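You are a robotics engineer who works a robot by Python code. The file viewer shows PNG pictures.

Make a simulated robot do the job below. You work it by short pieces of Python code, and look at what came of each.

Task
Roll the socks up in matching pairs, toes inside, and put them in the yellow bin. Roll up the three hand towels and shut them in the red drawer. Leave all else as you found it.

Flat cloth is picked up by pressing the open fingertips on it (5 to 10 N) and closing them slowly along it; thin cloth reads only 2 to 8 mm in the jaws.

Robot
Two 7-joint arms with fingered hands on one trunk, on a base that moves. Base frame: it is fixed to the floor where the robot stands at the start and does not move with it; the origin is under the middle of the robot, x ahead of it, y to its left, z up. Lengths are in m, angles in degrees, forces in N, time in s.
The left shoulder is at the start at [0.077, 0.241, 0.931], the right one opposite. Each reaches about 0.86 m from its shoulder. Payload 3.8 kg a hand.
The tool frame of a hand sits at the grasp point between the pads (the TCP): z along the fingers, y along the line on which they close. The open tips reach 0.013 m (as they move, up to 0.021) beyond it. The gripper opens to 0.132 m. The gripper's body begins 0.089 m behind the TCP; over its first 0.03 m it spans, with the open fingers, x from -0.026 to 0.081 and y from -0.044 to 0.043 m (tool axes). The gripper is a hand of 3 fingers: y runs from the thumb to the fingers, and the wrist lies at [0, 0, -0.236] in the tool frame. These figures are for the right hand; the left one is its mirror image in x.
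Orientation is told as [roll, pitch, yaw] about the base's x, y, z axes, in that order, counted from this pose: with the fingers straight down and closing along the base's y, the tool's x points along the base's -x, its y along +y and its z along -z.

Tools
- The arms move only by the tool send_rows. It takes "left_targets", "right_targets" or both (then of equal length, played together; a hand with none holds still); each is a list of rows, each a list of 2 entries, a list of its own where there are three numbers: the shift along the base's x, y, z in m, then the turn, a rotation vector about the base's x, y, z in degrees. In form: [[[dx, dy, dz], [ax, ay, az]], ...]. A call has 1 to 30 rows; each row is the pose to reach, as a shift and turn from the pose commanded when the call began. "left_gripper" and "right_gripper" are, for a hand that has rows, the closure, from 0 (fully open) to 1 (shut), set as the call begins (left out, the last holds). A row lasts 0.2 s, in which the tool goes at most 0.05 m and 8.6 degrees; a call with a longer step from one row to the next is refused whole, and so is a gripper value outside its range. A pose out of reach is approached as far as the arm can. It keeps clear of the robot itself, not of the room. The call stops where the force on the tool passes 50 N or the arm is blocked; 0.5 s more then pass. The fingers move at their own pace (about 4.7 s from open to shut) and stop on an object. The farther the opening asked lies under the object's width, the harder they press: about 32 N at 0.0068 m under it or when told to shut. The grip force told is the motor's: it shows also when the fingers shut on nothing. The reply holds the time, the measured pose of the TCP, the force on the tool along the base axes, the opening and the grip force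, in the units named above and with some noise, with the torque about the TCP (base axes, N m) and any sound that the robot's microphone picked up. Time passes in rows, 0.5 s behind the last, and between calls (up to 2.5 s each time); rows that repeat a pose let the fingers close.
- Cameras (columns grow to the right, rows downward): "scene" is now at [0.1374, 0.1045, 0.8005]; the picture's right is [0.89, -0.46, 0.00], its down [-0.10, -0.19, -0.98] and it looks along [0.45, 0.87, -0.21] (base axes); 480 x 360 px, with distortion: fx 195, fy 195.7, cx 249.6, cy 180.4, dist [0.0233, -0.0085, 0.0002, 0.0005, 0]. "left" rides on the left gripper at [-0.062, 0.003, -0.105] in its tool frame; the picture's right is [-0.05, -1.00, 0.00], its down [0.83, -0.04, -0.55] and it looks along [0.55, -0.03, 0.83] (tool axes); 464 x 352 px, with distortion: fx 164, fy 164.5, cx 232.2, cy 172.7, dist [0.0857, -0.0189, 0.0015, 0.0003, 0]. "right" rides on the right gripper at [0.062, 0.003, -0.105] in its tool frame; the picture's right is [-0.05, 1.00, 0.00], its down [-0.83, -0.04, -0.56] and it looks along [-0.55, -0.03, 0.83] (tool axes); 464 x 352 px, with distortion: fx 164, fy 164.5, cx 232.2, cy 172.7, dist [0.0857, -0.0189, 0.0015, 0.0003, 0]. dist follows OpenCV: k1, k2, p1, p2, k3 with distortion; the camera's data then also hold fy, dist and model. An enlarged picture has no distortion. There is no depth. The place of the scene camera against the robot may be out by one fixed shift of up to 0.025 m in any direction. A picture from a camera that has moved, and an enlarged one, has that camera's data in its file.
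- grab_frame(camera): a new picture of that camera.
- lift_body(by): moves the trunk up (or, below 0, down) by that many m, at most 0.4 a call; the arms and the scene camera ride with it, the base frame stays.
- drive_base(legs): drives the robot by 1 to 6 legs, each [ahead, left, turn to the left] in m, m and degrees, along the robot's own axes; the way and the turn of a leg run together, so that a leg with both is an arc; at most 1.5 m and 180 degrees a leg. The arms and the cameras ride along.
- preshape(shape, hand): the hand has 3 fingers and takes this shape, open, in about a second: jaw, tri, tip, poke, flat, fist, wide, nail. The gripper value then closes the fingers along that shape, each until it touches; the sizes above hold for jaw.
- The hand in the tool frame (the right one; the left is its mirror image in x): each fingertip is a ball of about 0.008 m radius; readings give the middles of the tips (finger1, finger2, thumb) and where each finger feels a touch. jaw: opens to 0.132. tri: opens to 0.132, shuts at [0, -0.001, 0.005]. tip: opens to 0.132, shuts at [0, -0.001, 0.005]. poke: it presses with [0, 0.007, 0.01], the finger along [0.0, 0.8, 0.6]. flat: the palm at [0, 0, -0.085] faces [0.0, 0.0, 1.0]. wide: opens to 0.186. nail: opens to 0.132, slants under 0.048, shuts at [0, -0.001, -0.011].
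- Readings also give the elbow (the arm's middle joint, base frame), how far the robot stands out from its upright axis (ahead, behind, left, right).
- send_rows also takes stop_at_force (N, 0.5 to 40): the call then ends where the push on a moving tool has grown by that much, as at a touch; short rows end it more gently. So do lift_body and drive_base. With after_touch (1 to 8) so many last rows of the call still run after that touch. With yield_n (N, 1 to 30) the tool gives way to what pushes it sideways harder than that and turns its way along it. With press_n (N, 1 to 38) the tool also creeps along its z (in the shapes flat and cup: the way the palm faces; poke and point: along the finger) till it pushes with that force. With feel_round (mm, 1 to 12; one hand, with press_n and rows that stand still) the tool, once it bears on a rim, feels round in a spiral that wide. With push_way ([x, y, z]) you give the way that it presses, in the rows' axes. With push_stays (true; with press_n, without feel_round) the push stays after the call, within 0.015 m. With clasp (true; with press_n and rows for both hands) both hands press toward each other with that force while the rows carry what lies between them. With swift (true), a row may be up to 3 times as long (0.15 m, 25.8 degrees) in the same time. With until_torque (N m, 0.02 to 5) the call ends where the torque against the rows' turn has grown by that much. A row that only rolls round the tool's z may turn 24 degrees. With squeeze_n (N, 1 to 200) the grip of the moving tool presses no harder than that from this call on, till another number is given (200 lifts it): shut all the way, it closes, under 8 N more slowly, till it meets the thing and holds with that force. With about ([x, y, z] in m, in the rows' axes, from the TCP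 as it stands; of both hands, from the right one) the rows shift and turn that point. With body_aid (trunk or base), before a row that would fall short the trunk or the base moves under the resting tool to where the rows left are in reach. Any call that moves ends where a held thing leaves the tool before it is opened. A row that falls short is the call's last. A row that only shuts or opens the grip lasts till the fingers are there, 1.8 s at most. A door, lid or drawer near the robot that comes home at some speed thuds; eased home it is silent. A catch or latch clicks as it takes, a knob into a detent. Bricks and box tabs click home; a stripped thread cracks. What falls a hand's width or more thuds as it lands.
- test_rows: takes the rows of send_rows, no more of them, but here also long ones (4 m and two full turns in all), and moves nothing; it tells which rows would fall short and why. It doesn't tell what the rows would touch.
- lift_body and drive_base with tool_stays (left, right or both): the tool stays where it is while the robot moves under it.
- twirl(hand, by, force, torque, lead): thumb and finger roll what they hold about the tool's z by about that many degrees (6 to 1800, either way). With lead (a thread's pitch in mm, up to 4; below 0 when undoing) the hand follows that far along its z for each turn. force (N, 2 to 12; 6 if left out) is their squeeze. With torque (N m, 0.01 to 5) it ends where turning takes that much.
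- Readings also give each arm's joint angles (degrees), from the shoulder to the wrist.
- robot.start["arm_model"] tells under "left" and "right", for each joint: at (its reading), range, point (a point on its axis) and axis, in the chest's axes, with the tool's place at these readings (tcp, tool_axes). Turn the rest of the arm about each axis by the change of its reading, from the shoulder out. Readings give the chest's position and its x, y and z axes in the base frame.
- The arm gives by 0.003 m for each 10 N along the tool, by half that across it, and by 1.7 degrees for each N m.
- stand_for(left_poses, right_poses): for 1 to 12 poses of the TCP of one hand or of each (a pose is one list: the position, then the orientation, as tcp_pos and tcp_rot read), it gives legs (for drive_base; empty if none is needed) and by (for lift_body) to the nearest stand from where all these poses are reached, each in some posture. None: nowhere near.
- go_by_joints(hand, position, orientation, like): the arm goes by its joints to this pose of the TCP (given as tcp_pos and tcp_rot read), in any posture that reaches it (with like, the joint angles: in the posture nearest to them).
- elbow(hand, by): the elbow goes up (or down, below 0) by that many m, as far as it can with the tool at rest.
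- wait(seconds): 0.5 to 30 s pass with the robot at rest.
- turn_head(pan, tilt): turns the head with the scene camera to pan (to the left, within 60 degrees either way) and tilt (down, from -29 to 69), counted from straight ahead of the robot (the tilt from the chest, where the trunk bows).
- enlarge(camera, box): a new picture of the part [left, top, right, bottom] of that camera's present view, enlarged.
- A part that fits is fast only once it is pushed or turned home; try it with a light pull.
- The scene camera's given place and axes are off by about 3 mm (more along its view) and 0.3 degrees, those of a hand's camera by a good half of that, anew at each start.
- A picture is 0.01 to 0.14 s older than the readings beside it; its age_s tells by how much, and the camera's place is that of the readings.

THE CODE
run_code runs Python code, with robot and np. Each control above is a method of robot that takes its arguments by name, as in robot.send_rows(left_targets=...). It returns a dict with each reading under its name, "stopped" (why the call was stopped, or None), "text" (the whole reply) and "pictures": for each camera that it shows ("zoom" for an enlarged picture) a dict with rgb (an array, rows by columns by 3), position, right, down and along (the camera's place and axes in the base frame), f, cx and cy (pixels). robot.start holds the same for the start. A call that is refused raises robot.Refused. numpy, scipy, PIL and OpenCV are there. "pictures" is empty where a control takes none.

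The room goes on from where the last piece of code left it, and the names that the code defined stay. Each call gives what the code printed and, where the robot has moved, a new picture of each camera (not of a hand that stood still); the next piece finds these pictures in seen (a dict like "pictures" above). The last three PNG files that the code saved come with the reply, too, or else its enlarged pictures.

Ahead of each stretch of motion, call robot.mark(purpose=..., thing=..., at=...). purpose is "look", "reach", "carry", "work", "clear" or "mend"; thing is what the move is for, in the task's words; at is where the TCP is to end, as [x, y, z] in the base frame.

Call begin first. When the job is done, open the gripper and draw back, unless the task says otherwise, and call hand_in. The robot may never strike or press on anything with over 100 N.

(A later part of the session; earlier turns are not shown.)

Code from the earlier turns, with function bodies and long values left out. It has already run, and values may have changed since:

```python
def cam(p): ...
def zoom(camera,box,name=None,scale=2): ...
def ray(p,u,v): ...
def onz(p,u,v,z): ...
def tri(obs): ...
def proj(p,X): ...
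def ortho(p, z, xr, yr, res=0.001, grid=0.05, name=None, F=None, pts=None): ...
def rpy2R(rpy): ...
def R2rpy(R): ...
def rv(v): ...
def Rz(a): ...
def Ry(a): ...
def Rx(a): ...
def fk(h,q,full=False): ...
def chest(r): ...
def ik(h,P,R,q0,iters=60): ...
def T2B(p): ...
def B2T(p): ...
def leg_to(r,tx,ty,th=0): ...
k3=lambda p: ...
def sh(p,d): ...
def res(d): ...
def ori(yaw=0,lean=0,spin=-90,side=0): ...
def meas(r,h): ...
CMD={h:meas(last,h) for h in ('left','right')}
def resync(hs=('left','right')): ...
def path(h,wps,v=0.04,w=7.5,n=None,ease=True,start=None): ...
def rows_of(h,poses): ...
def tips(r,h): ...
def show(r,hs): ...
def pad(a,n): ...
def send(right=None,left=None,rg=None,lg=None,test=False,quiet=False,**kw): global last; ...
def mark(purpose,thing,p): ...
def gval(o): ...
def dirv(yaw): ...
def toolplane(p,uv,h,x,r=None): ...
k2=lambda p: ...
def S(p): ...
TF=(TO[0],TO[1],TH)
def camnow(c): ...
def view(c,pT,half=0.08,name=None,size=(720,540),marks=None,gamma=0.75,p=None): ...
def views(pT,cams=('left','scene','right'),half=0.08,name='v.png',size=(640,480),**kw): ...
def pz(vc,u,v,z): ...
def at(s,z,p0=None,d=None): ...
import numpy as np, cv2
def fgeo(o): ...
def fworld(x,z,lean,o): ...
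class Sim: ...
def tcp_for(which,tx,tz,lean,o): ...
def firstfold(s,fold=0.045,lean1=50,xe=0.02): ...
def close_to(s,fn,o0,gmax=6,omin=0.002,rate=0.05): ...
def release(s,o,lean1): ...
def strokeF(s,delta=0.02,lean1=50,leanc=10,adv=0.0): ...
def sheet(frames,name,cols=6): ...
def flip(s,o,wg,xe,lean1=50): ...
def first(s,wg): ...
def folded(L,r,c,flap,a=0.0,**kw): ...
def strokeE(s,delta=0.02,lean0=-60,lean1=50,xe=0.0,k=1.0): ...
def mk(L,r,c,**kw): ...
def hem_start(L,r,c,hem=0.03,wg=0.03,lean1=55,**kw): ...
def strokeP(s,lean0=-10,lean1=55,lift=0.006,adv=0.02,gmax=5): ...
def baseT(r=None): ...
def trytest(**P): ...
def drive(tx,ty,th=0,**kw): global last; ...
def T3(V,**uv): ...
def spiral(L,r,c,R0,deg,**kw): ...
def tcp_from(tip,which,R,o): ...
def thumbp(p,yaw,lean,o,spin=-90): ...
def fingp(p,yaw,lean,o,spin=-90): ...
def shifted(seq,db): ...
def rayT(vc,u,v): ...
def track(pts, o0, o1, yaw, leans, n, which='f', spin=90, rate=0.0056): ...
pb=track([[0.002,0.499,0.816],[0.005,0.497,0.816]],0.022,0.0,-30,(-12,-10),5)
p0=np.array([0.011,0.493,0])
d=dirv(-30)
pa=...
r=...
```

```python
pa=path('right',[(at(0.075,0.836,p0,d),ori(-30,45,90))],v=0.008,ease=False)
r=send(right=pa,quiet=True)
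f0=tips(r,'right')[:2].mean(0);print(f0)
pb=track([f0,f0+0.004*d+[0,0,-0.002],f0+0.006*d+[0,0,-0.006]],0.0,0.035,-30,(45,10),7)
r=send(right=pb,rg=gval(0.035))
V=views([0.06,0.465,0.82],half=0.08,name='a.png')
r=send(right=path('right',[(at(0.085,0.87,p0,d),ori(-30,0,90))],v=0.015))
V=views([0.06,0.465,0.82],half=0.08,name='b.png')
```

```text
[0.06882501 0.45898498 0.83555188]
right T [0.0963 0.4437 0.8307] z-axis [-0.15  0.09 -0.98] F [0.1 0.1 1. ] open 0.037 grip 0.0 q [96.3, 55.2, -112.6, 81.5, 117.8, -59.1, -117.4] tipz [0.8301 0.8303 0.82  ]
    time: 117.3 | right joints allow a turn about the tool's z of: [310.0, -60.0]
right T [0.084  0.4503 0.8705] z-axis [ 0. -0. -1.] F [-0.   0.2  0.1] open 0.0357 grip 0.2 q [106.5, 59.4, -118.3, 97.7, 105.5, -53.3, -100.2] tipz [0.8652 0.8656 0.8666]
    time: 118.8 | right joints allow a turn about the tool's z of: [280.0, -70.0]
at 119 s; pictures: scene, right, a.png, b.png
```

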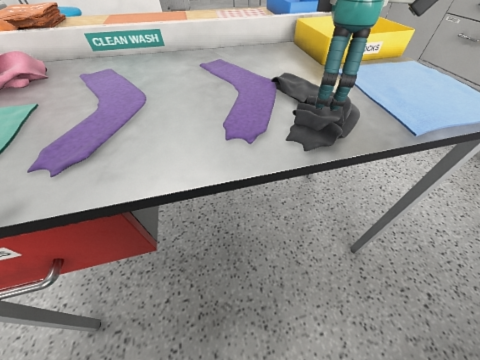

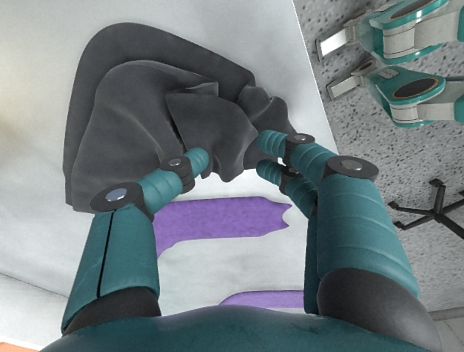

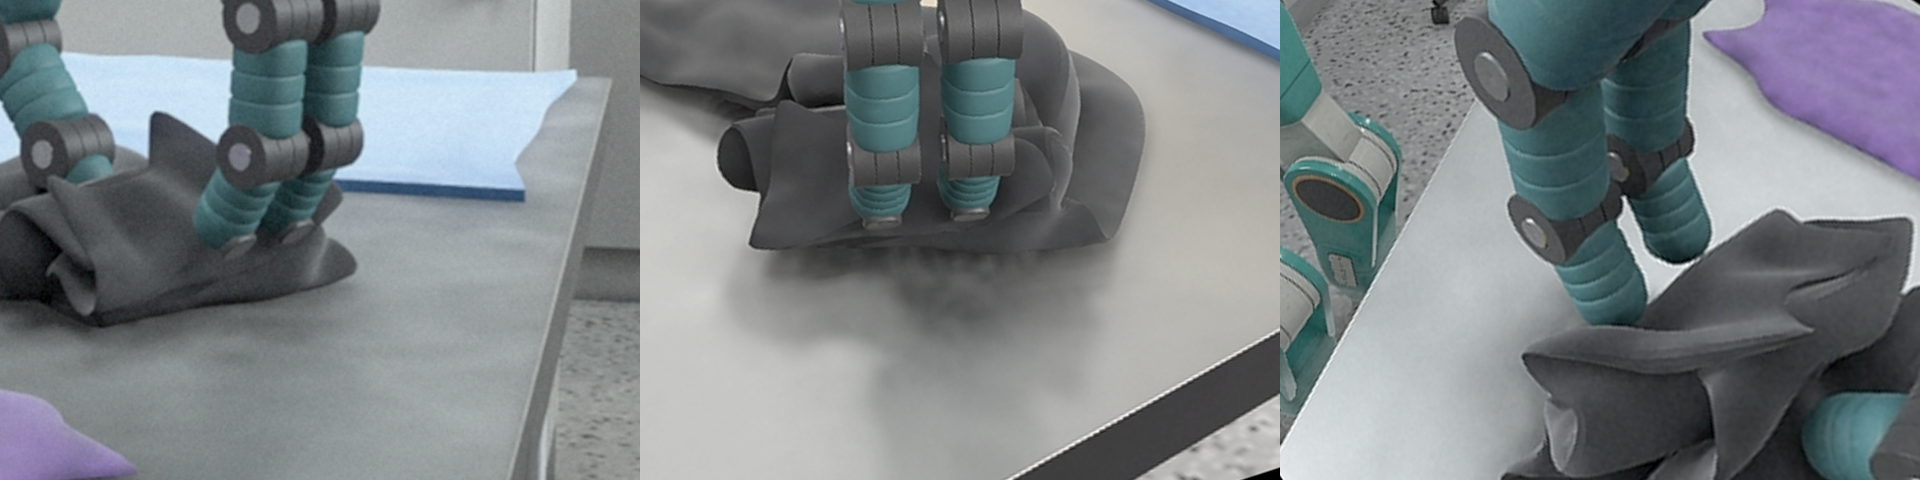

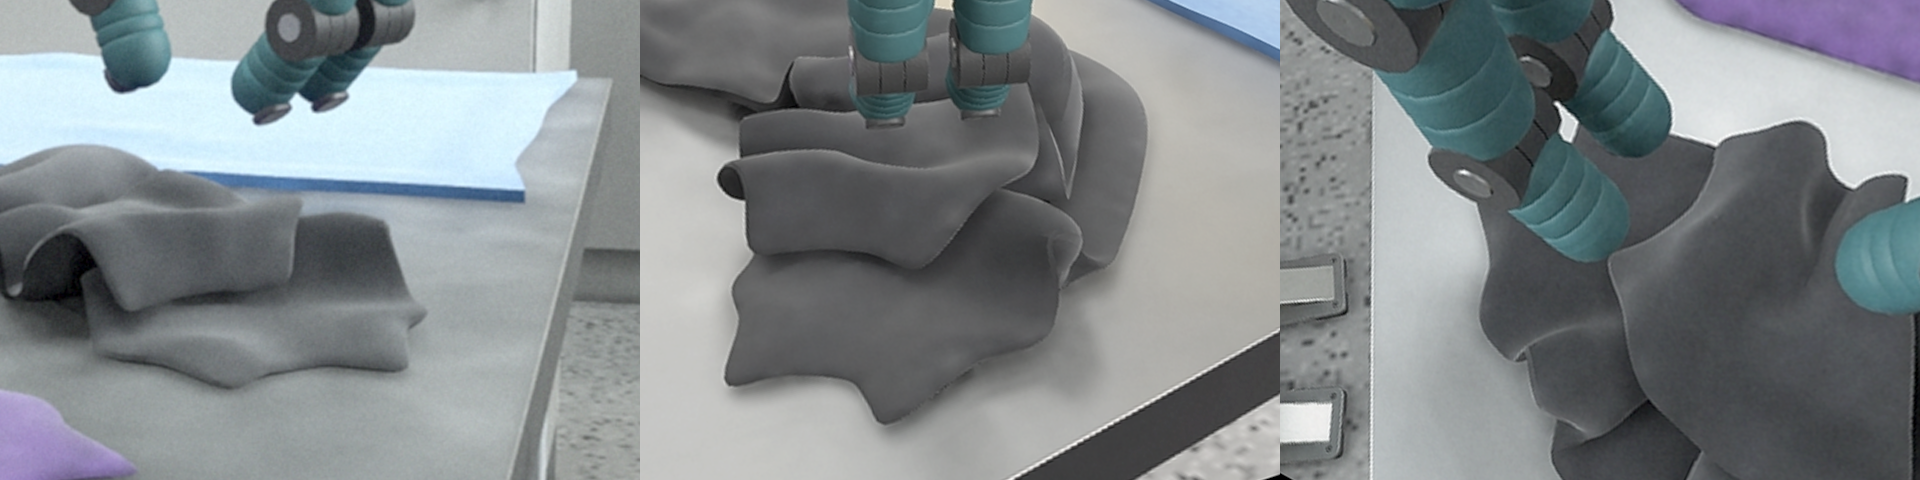

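```python
def flatroll(L,r,c,w,nf,first=None,**kw):
    s=Sim(L=L,r=r,c=c,**kw);g=2*r+0.0004;R=0.006;P=[];sgn=1;half=(w-2*R-2*r)/2
    # start at inner end, stadium spiral turning anticlockwise when walked outward
    pos=np.array([half if first is None else -half+first,R]);hd=np.pi;P.append(pos.copy())
    for k in range(nf):
        ln=2*half if (k or first is None) else first
        for t in np.linspace(0,ln,40)[1:]:P.append(pos+t*np.array([np.cos(hd),np.sin(hd)]))
        pos=P[-1].copy();Rk=R+k*g/2;cen=pos+Rk*np.array([-np.sin(hd),np.cos(hd)])
        for t in np.linspace(0,np.pi,30)[1:]:P.append(cen+Rk*np.array([np.sin(hd+t),-np.cos(hd+t)]))
        pos=P[-1].copy();hd+=np.pi
    for t in np.linspace(0,0.5,300)[1:]:P.append(pos+t*np.array([np.cos(hd),np.sin(hd)]))
    P=np.array(P)
    if nf%2==0:P=-P
    P[:,1]+=r-P[:,1].min();P[:,0]+=0.12-P[:,0].min()
    u=np.r_[0,np.cumsum(np.linalg.norm(np.diff(P,axis=0),axis=1))];t=np.arange(s.N)*s.h
    s.p=np.stack([np.interp(t,u,P[:,0]),np.interp(t,u,P[:,1])],1);s.hand=np.array([0,0.3,0,0.05]);s.x0=0.07;return s
fr=[]
for c_ in (0.016,0.02):
  for w_ in (0.05,0.06,0.07):
    for nf in (1,2,3,4,5):
        s=flatroll(0.42,0.0028,c_,w_,nf);s.run([(0.8,*s.hand)]);s.snap('c%.0f w%.0f n%d'%(c_*1e3,w_*1e3,nf));fr+=[s.frames[0][:30],s.frames[0][100:200]]
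fr=[np.vstack(fr[i:i+2]) for i in range(0,len(fr),2)]
sheet(fr,'a.png',5)
```

```text
at 119 s; pictures: a.png
```

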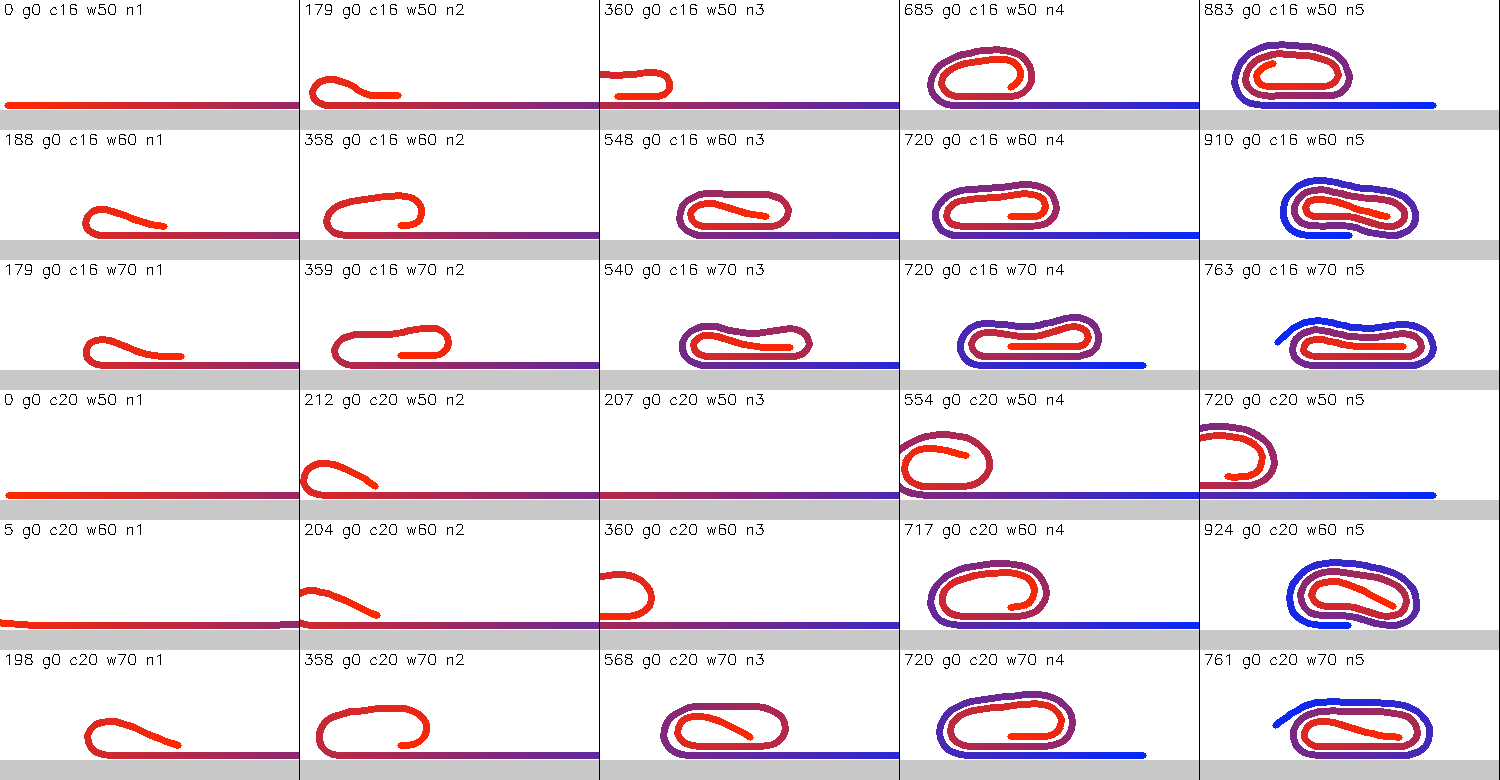

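```python
V=views([0.11,0.44,0.81],half=0.13,name='a.png')
_=ortho(camnow('right'),0.808,(-0.05,0.4),(0.25,0.65),res=0.0006,grid=0.05,name='b.png',F=TF)
print('lower spikes',pz(V['scene'],0,0,0.803))
```

```text
lower spikes [0.5208 0.4096 0.803 ]
at 119 s; pictures: a.png, b.png
```

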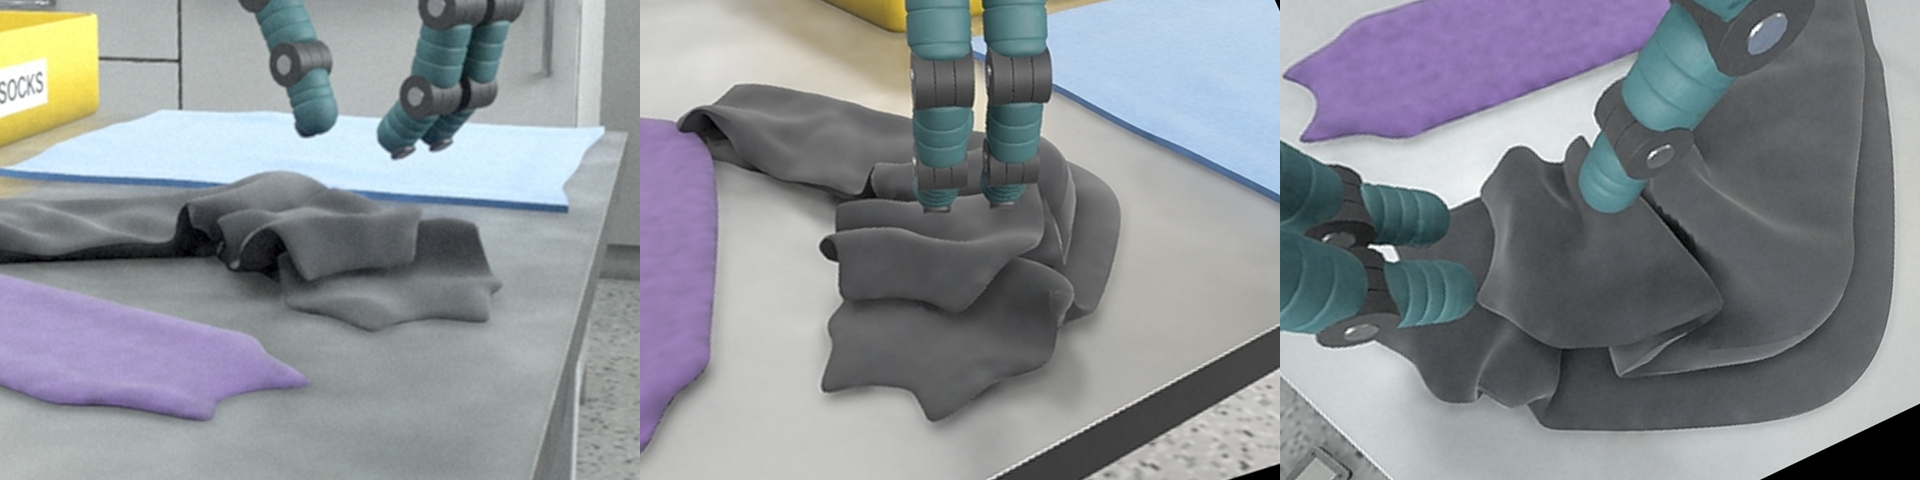

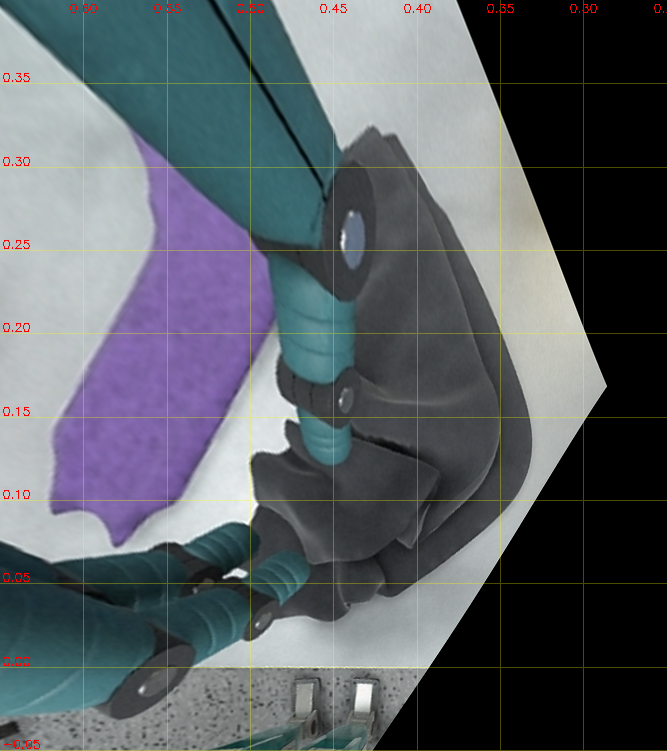

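```python
V=views([0.075,0.47,0.815],half=0.06,name='a.png')
```

```text
at 119 s; pictures: a.png
```

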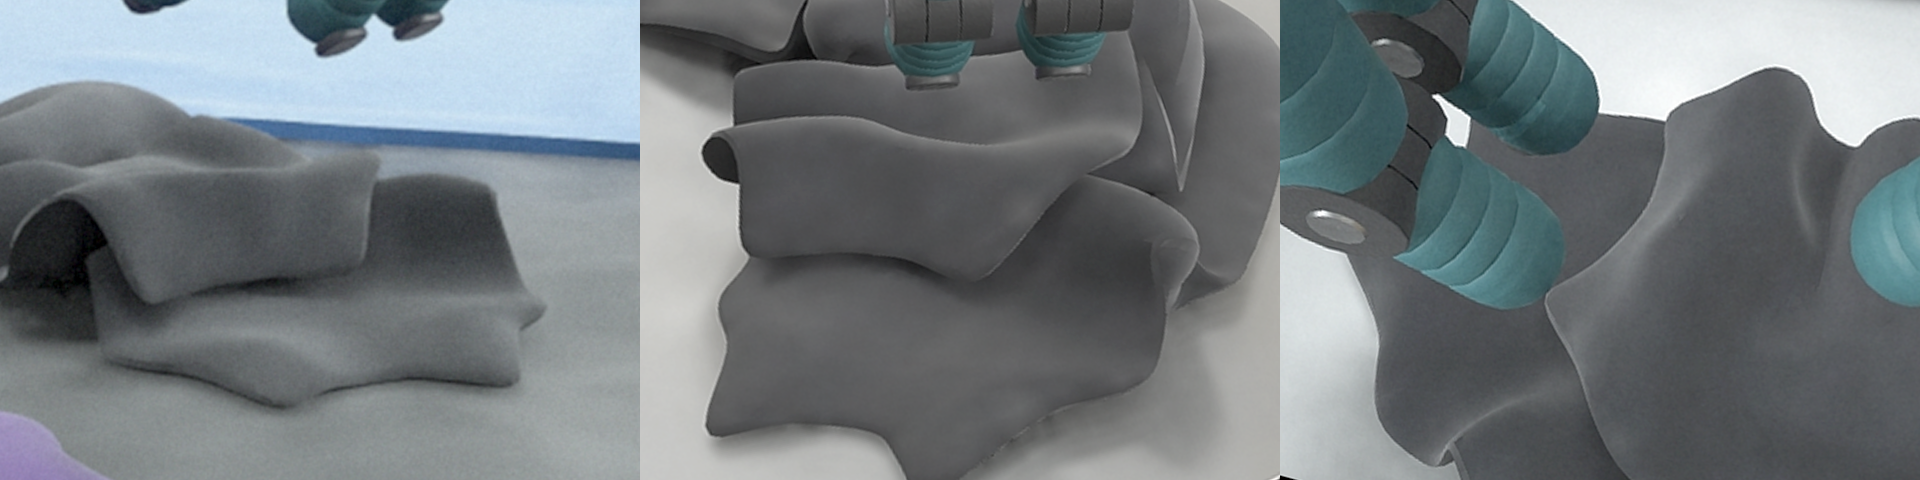

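```python
print('upper L',T3(V,left=(150,303),scene=(745,256)))
print('upper R',T3(V,left=(362,268),scene=(985,278),right=(1546,297)))
print('lower L',T3(V,left=(283,407),scene=(710,435)))
print('lower R',pz(V['left'],515,385,0.801))
print('upper crest L',T3(V,left=(65,195),scene=(730,130)))
print('upper R shoulder',T3(V,left=(378,155),scene=(1135,140)))
```

```text
upper L (array([0.1004, 0.5017, 0.8099]), [0.0004, 0.0004])
upper R (array([0.0661, 0.4672, 0.809 ]), [0.0014, 0.003, 0.0043])
lower L (array([0.0705, 0.5281, 0.799 ]), [0.0003, 0.0003])
lower R [0.0327 0.5133 0.801 ]
upper crest L (array([0.1178, 0.4935, 0.827 ]), [0.0, 0.0])
upper R shoulder (array([0.071 , 0.4306, 0.8241]), [0.0008, 0.0008])
at 119 s; pictures: none, as the robot has not moved
```

```python
mark('mend','grey socks',[0.063,0.505,0.83])
a=fingp([0.075,0.487,0.845],-42,-8,0.036,90);b=fingp([0.075,0.487,0.820],-42,-8,0.036,90)
r=send(right=path('right',[a,b],v=0.012),rg=gval(0.036),quiet=True)
r=send(right=[CMD['right']],rg=1.0,squeeze_n=10)
p=CMD['right'][0]
r=send(right=path('right',[(p+[-0.012,0.012,0.018],None),(p+[-0.034,0.036,0.008],None)],v=0.012))
V=views([0.065,0.49,0.815],half=0.08,name='a.png')
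```

```text
right T [0.093  0.4706 0.8289] z-axis [ 0.1  -0.09 -0.99] F [0.1 0.5 0.3] open 0.0 grip 10.2 q [106.2, 50.5, -123.6, 98.1, 93.5, -47.3, -73.0] tipz [0.8221 0.8215 0.8255]
    time: 122.7 | right joints allow a turn about the tool's z of: [250.0, -100.0]
right T [0.0585 0.5072 0.8372] z-axis [ 0.1  -0.09 -0.99] F [0.4 0.2 0.1] open 0.0 grip 9.7 q [108.7, 48.4, -122.9, 105.7, 89.5, -48.5, -62.0] tipz [0.8304 0.8298 0.8338]
    time: 124.3 | right joints allow a turn about the tool's z of: [230.0, -110.0]
at 124 s; pictures: scene, right, a.png
```

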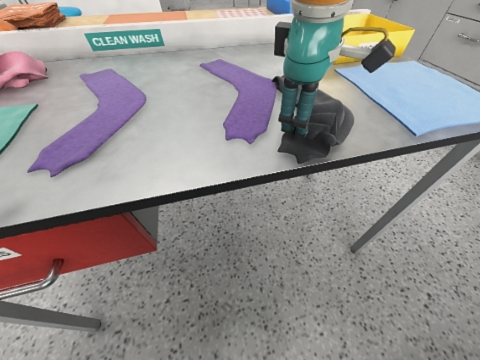

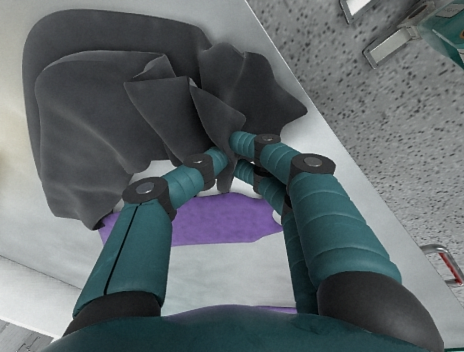

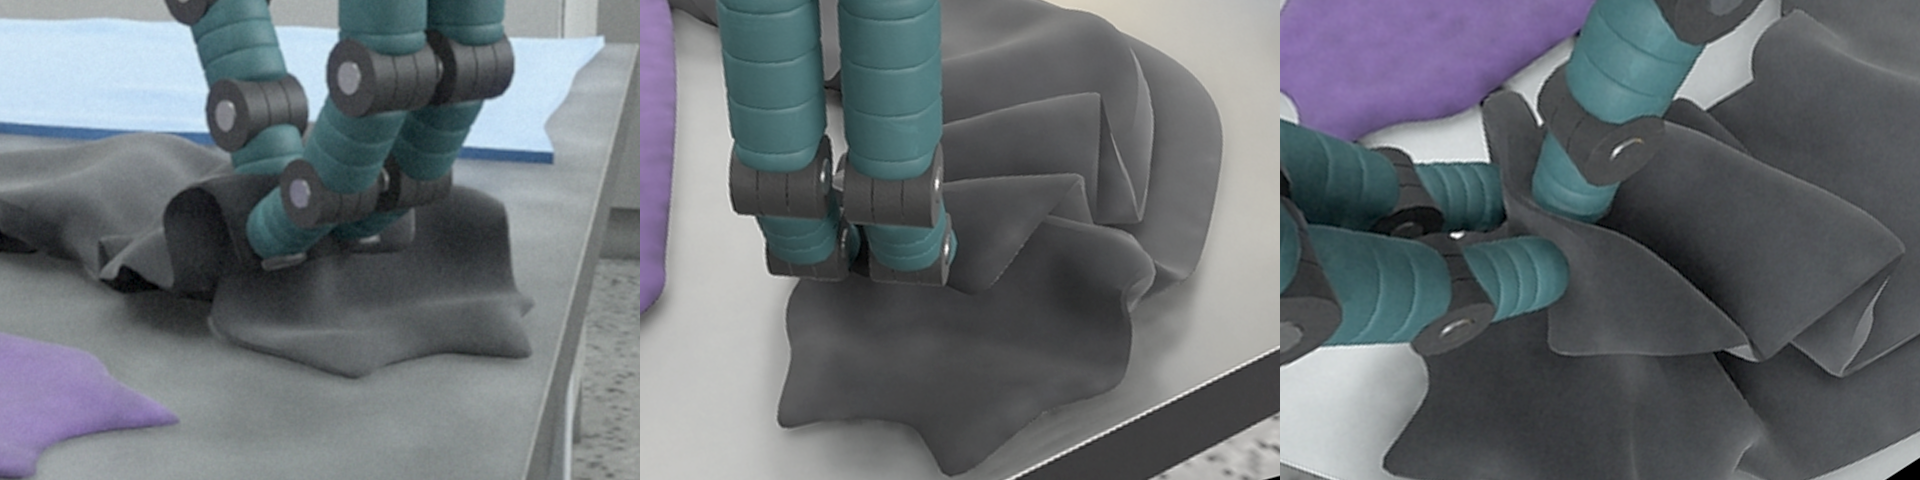

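```python
r=send(right=path('right',[(np.array([0.047,0.521,0.832]),ori(-42,-4,90))],v=0.01),quiet=True)
r=send(right=[CMD['right']],rg=gval(0.03),quiet=True)
r=send(right=path('right',[(np.array([0.056,0.511,0.852]),ori(-42,0,90))],v=0.012),rg=gval(0.04))
V=views([0.055,0.51,0.812],half=0.07,name='a.png')
```

```text
right T [0.0557 0.5111 0.8521] z-axis [-0.  0. -1.] F [-0.1 -0.1  0. ] open 0.0398 grip 0.2 q [107.1, 52.0, -119.0, 102.3, 101.8, -49.9, -75.4] tipz [0.8466 0.8474 0.8483]
    time: 127.4 | right joints allow a turn about the tool's z of: [260.0, -90.0]
at 127 s; pictures: scene, right, a.png
```

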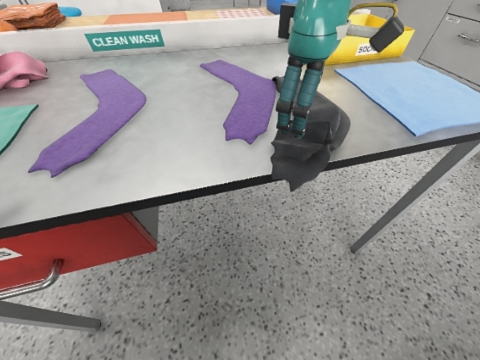

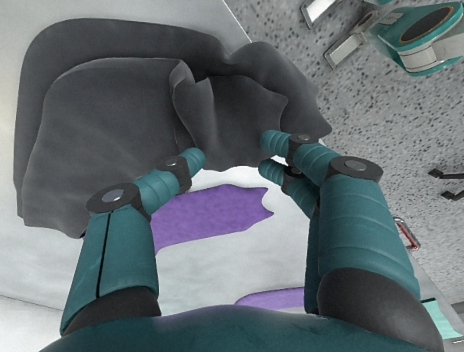

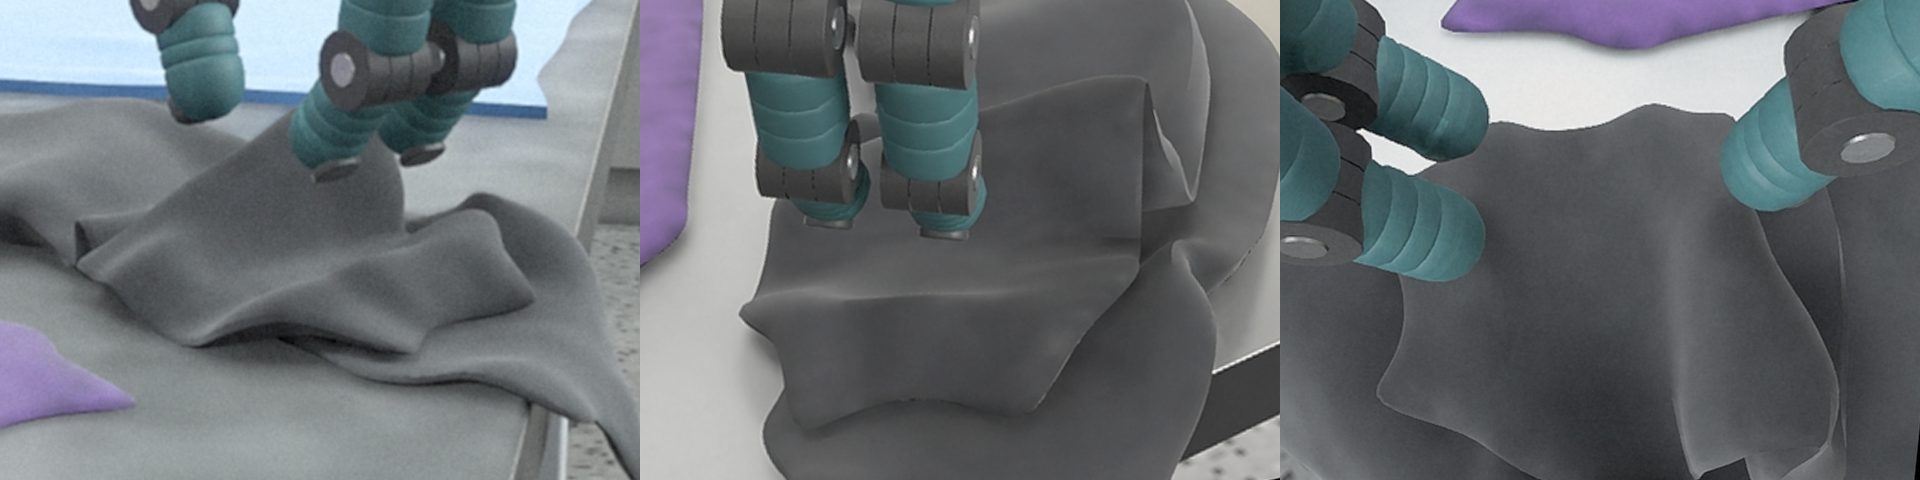

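```python
V=views([0.02,0.52,0.80],half=0.08,name='a.png')
```

```text
at 127 s; pictures: a.png
```

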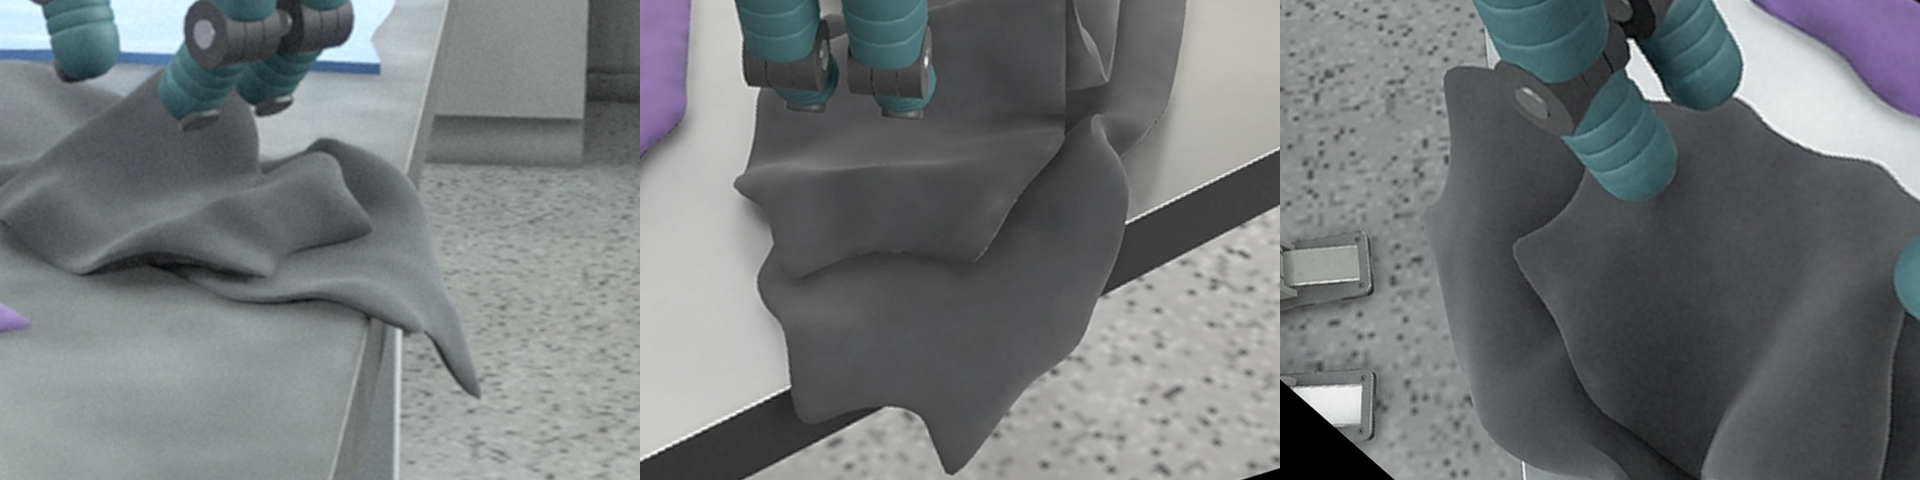

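```python
uL=T3(V,left=(270,275),scene=(795,278));uR=T3(V,left=(368,232),scene=(975,262),right=(1514,245));lL=T3(V,left=(424,333),scene=(803,420));lR=T3(V,left=(478,397),scene=(950,473));print(uL,uR,lL,lR,sep='\n')
uc=(uL[0]+uR[0])/2;d=dirv(-42)
mark('mend','grey socks',[0.0,0.545,0.82])
f=uc+0.000*d;a=fingp([f[0],f[1],0.832],-42,0,0.034,90);b=fingp([f[0],f[1],0.8165],-42,0,0.034,90)
r=send(right=path('right',[a,b],v=0.01),rg=gval(0.034),quiet=True)
r=send(right=[CMD['right']],rg=1.0,squeeze_n=10)
p=CMD['right'][0]
r=send(right=path('right',[(p-0.012*d+[0,0,0.025],None),(p-0.04*d+[0,0,0.015],None)],v=0.012))
V=views([0.02,0.52,0.81],half=0.08,name='a.png')
```

```text
(array([0.0276, 0.5625, 0.8037]), [0.0002, 0.0002])
(array([0.0046, 0.5226, 0.8039]), [0.0033, 0.0033, 0.0061])
(array([-0.0084,  0.5811,  0.7976]), [0.0011, 0.0011])
(array([-0.0206,  0.5509,  0.7713]), [0.0004, 0.0004])
right T [0.0339 0.5265 0.8223] z-axis [-0.  0. -1.] F [0.1 0.2 0.9] open 0.0 grip 9.5 q [104.7, 49.0, -120.0, 104.8, 96.1, -46.8, -67.9] tipz [0.8156 0.8165 0.8173]
    time: 131.6 | right joints allow a turn about the tool's z of: [250.0, -100.0]
right T [0.0044 0.5526 0.8375] z-axis [-0.  0. -1.] F [ 0.2  0.3 -0.1] open 0.0 grip 9.9 q [108.8, 47.3, -120.3, 111.4, 94.0, -46.8, -58.9] tipz [0.8323 0.8317 0.8325]
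    time: 133.1 | right joints allow a turn about the tool's z of: [240.0, -110.0]
at 134 s; pictures: scene, right, a.png
```

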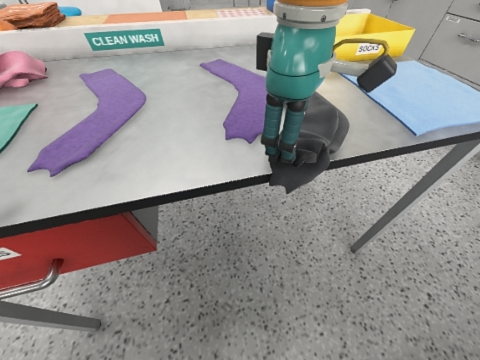

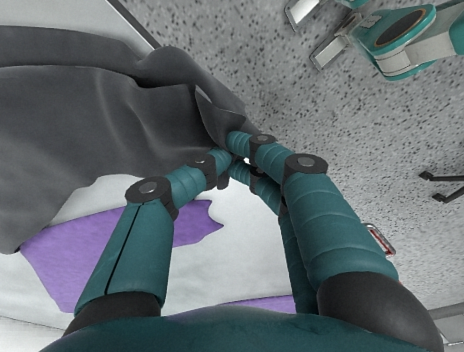

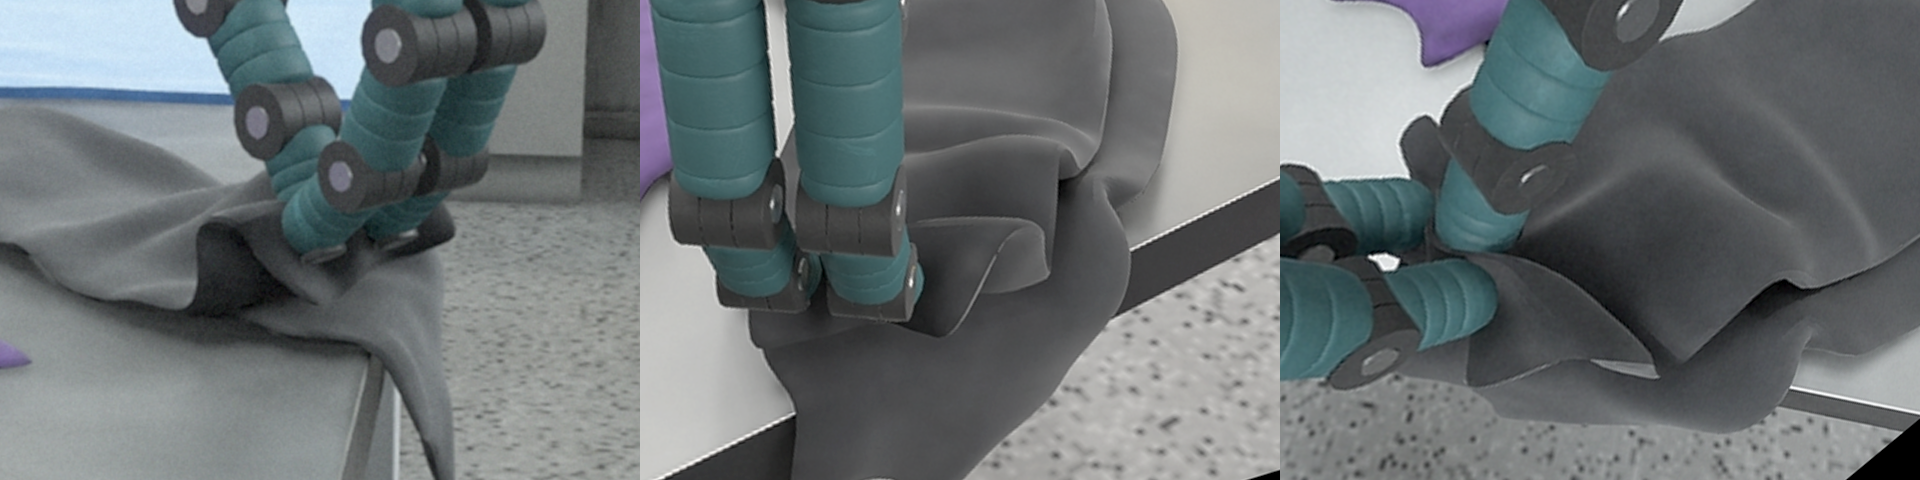

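```python
r=send(right=path('right',[(np.array([-0.008,0.563,0.835]),ori(-40,-8,90))],v=0.01),quiet=True)
r=send(right=[CMD['right']],rg=gval(0.03),quiet=True)
pa=path('right',[(np.array([-0.02,0.565,0.865]),ori(-33,-25,90))],v=0.015)
r=send(right=pa,rg=gval(0.065))
V=views([0.0,0.545,0.79],half=0.08,name='a.png')
```

```text
right T [-0.0201  0.5653  0.8655] z-axis [ 0.35 -0.23 -0.91] F [-0.2  0.3  0.2] open 0.0646 grip 0.0 q [118.8, 32.6, -124.1, 127.1, 67.1, -61.7, -23.6] tipz [0.8441 0.8438 0.8803]
    time: 137.4 | right joints allow a turn about the tool's z of: [230.0, -170.0]
at 137 s; pictures: scene, right, a.png
```

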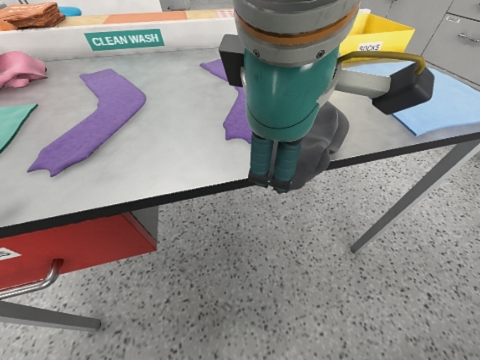

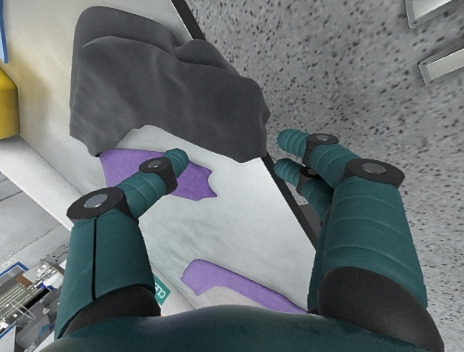

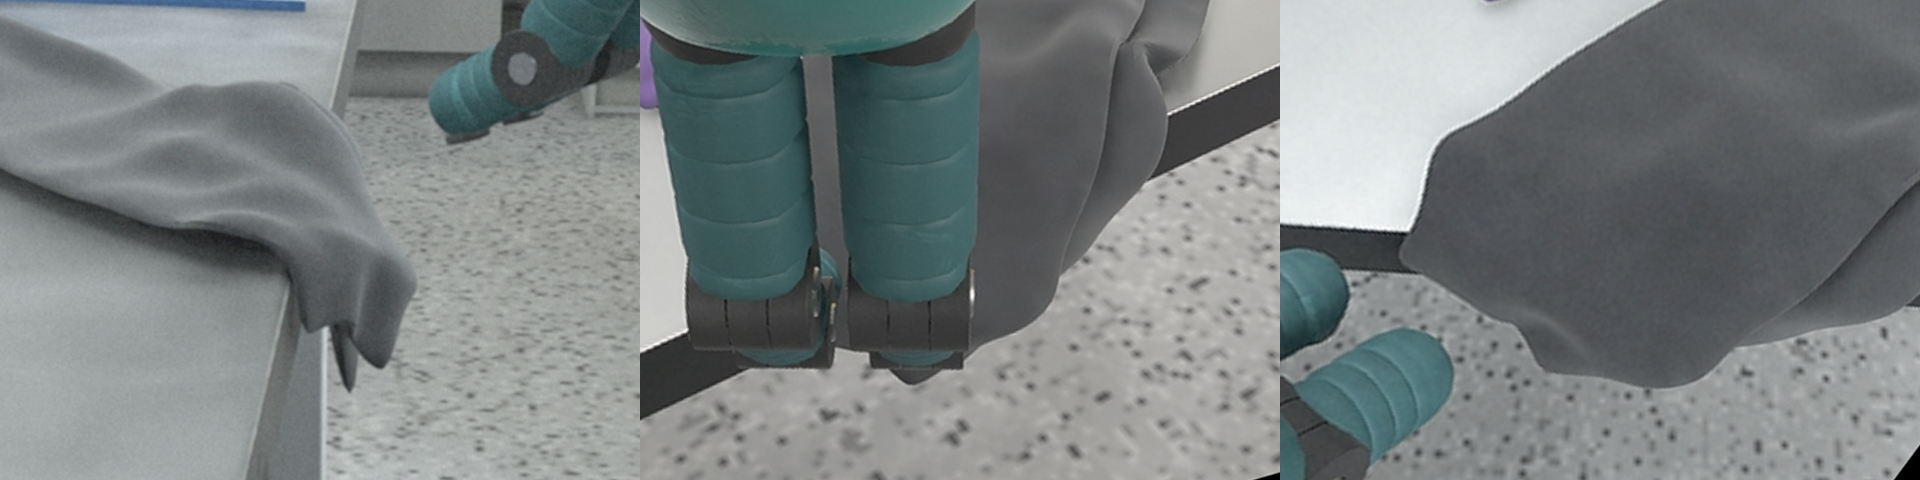

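```python
print('lower R',T3(V,left=(350,388),scene=(912,384)))
print('upper R',T3(V,left=(383,368),right=(1545,372)))
print('upper L',T3(V,left=(305,330),right=(1402,260)))
print('upper shoulder',T3(V,left=(415,285),right=(1680,385),scene=(1050,310)))
for yaw in (-35,-28,-20):
  for ln in (-62,-55):
    seq=[fingp([-0.055,0.565,0.80],yaw,-45,0.075,90),fingp([-0.045,0.57,0.745],yaw,ln,0.075,90),fingp([0.0,0.55,0.742],yaw,ln,0.075,90),fingp([-0.03,0.555,0.797],yaw,ln,0.02,90),(np.array([-0.01,0.55,0.86]),ori(yaw,-10,90)),(np.array([0.05,0.51,0.85]),ori(-35,45,90))]
    print(yaw,ln,trytest(right=seq)[:140])
```

```text
lower R (array([-0.0095,  0.566 ,  0.7581]), [0.0012, 0.0012])
upper R (array([-0.0204,  0.558 ,  0.7597]), [0.0042, 0.0042])
upper L (array([-0.0023,  0.5955,  0.7835]), [0.0029, 0.0029])
upper shoulder (array([-0.0242,  0.5264,  0.7718]), [0.0007, 0.0067, 0.0062])
-35 -62 OK
-35 -55 OK
-28 -62 OK
-28 -55 OK
-20 -62 OK
-20 -55 OK
at 137 s; pictures: scene
```

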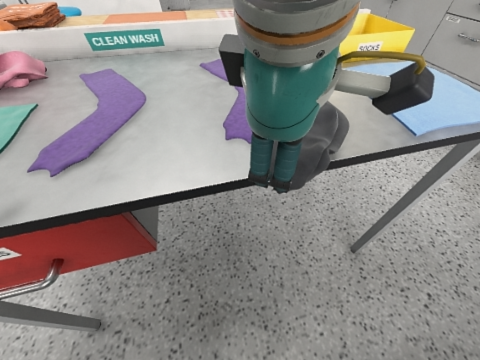

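```python
mark('reach','grey socks',[-0.018,0.556,0.805])
yw=-33
pa=path('right',[fingp([-0.066,0.585,0.80],yw,-45,0.085,90),fingp([-0.05,0.585,0.748],yw,-62,0.085,90),fingp([-0.02,0.567,0.742],yw,-62,0.085,90),fingp([0.0,0.556,0.745],yw,-62,0.085,90)],v=0.016)
pb=track([[0.0,0.556,0.745],[-0.001,0.556,0.762],[-0.012,0.557,0.766],[-0.0225,0.558,0.772],[-0.0235,0.558,0.797]],0.085,0.026,yw,(-62,-62),11)
if send(right=pa+pb,test=True):
    r=send(right=pa,rg=gval(0.085),quiet=True)
    V=views([-0.01,0.555,0.785],cams=('left','right'),half=0.07,name='a.png',size=(800,600))
    r=send(right=pb,rg=gval(0.026),stop_at_force=6);print(tips(r,'right').round(4))
    V=views([-0.01,0.555,0.80],cams=('left','right'),half=0.06,name='b.png',size=(800,600))
```

```text
every row is in reach
right T [0.0075 0.5486 0.7987] z-axis [ 0.73 -0.48 -0.48] F [-4.2  1.  -2.6] open 0.0336 grip 9.7 q [104.9, 0.8, -137.7, 110.0, 57.5, -91.6, 1.4] tipz [0.7728 0.7697 0.8137]
    time: 141.7 | right_touch: [[0.0089, 0.0219, 0.0071], [-0.0105, 0.0244, 0.0032], -] | right joints allow a turn about the tool's z of: [190.0, -180.0] | stopped in row 5 (right hand): the force on the tool changed by as much as was asked; the commanded pose now lies on the row's line, as far along as the tool got
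[[-0.0056  0.5424  0.7728]
 [ 0.0068  0.5634  0.7697]
 [ 0.0169  0.5436  0.8137]]
at 142 s; pictures: scene, right, a.png, b.png
```

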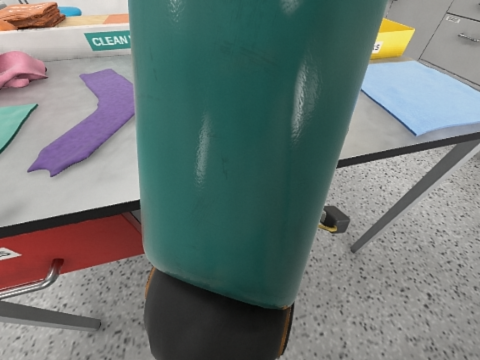

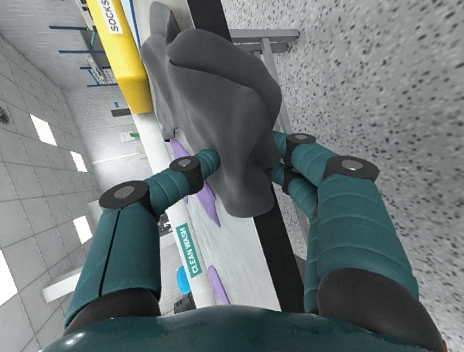

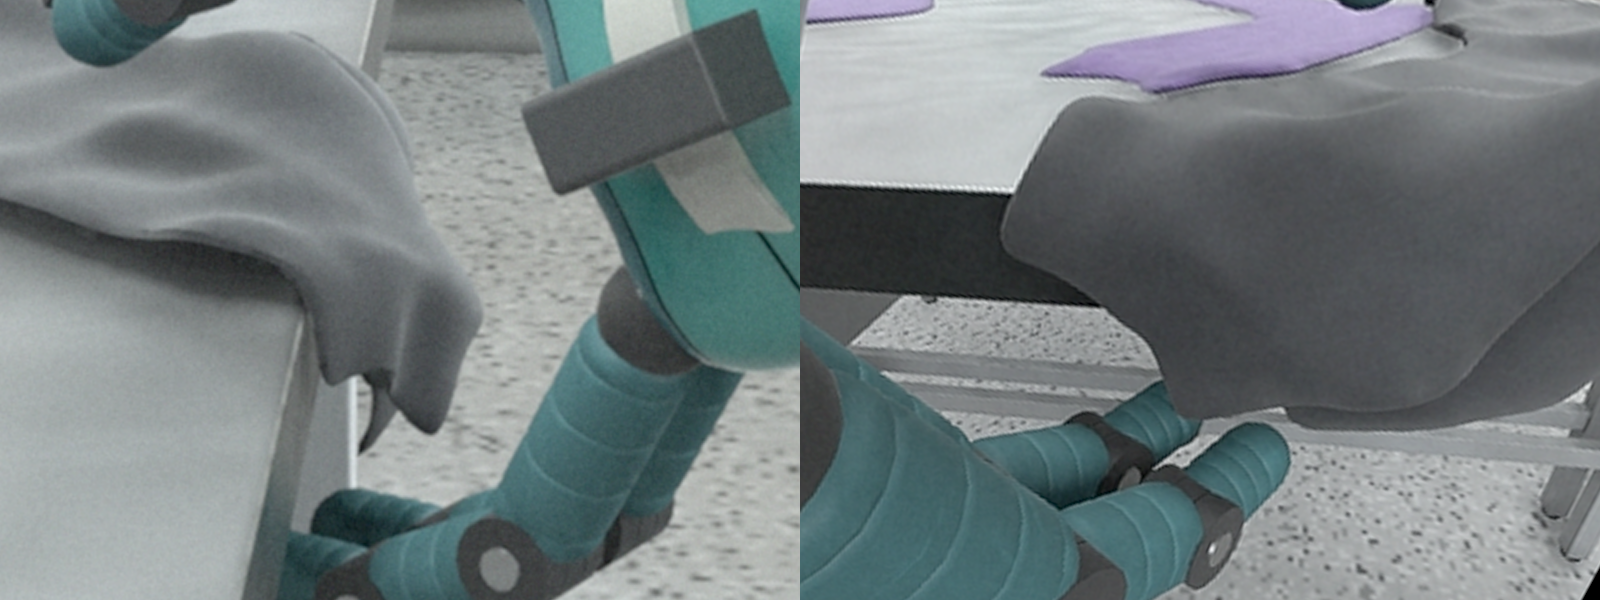

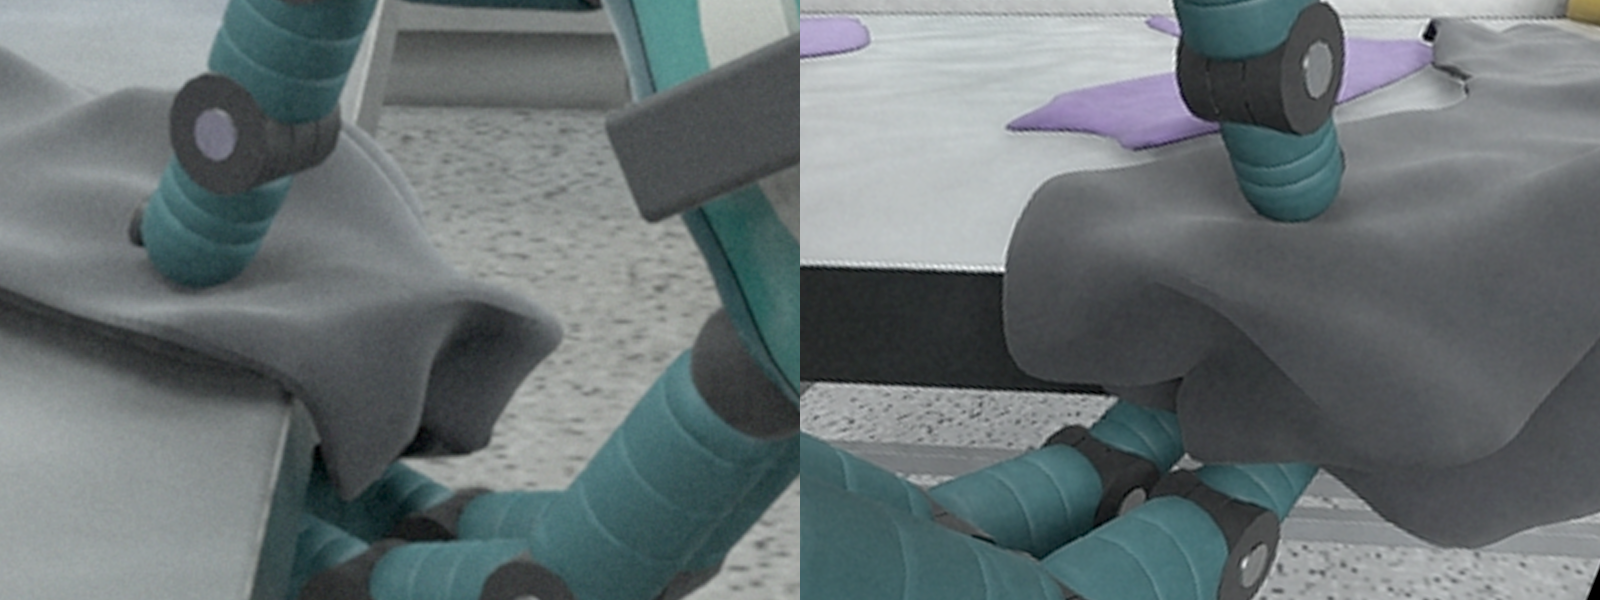

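```python
pa=track([[0.0005,0.553,0.770],[0.0,0.553,0.766]],0.0336,0.05,yw,(-62,-62),4)
r=send(right=pa,rg=gval(0.05),quiet=True)
pb=path('right',[fingp([-0.022,0.556,0.768],yw,-62,0.05,90)],v=0.008,ease=False)
r=send(right=pb,quiet=True)
V=views([-0.01,0.555,0.79],cams=('left','right'),half=0.06,name='a.png',size=(800,600))
pb=track([[-0.022,0.556,0.768],[-0.025,0.557,0.78],[-0.025,0.557,0.797]],0.05,0.026,yw,(-62,-62),5)
r=send(right=pb,rg=gval(0.026));print(tips(r,'right').round(4))
V=views([-0.01,0.555,0.80],cams=('left','right'),half=0.06,name='b.png',size=(800,600))
```

```text
right T [-0.0179  0.5536  0.8211] z-axis [ 0.75 -0.48 -0.46] F [0.  0.1 0.6] open 0.026 grip 0.1 q [106.3, -0.1, -134.8, 115.2, 60.0, -96.9, 5.3] tipz [0.8001 0.8    0.8375]
    time: 145.6 | right joints allow a turn about the tool's z of: [180.0, -120.0]
[[-0.0281  0.5466  0.8001]
 [-0.0157  0.5664  0.8   ]
 [-0.0072  0.5452  0.8375]]
at 146 s; pictures: scene, right, a.png, b.png
```

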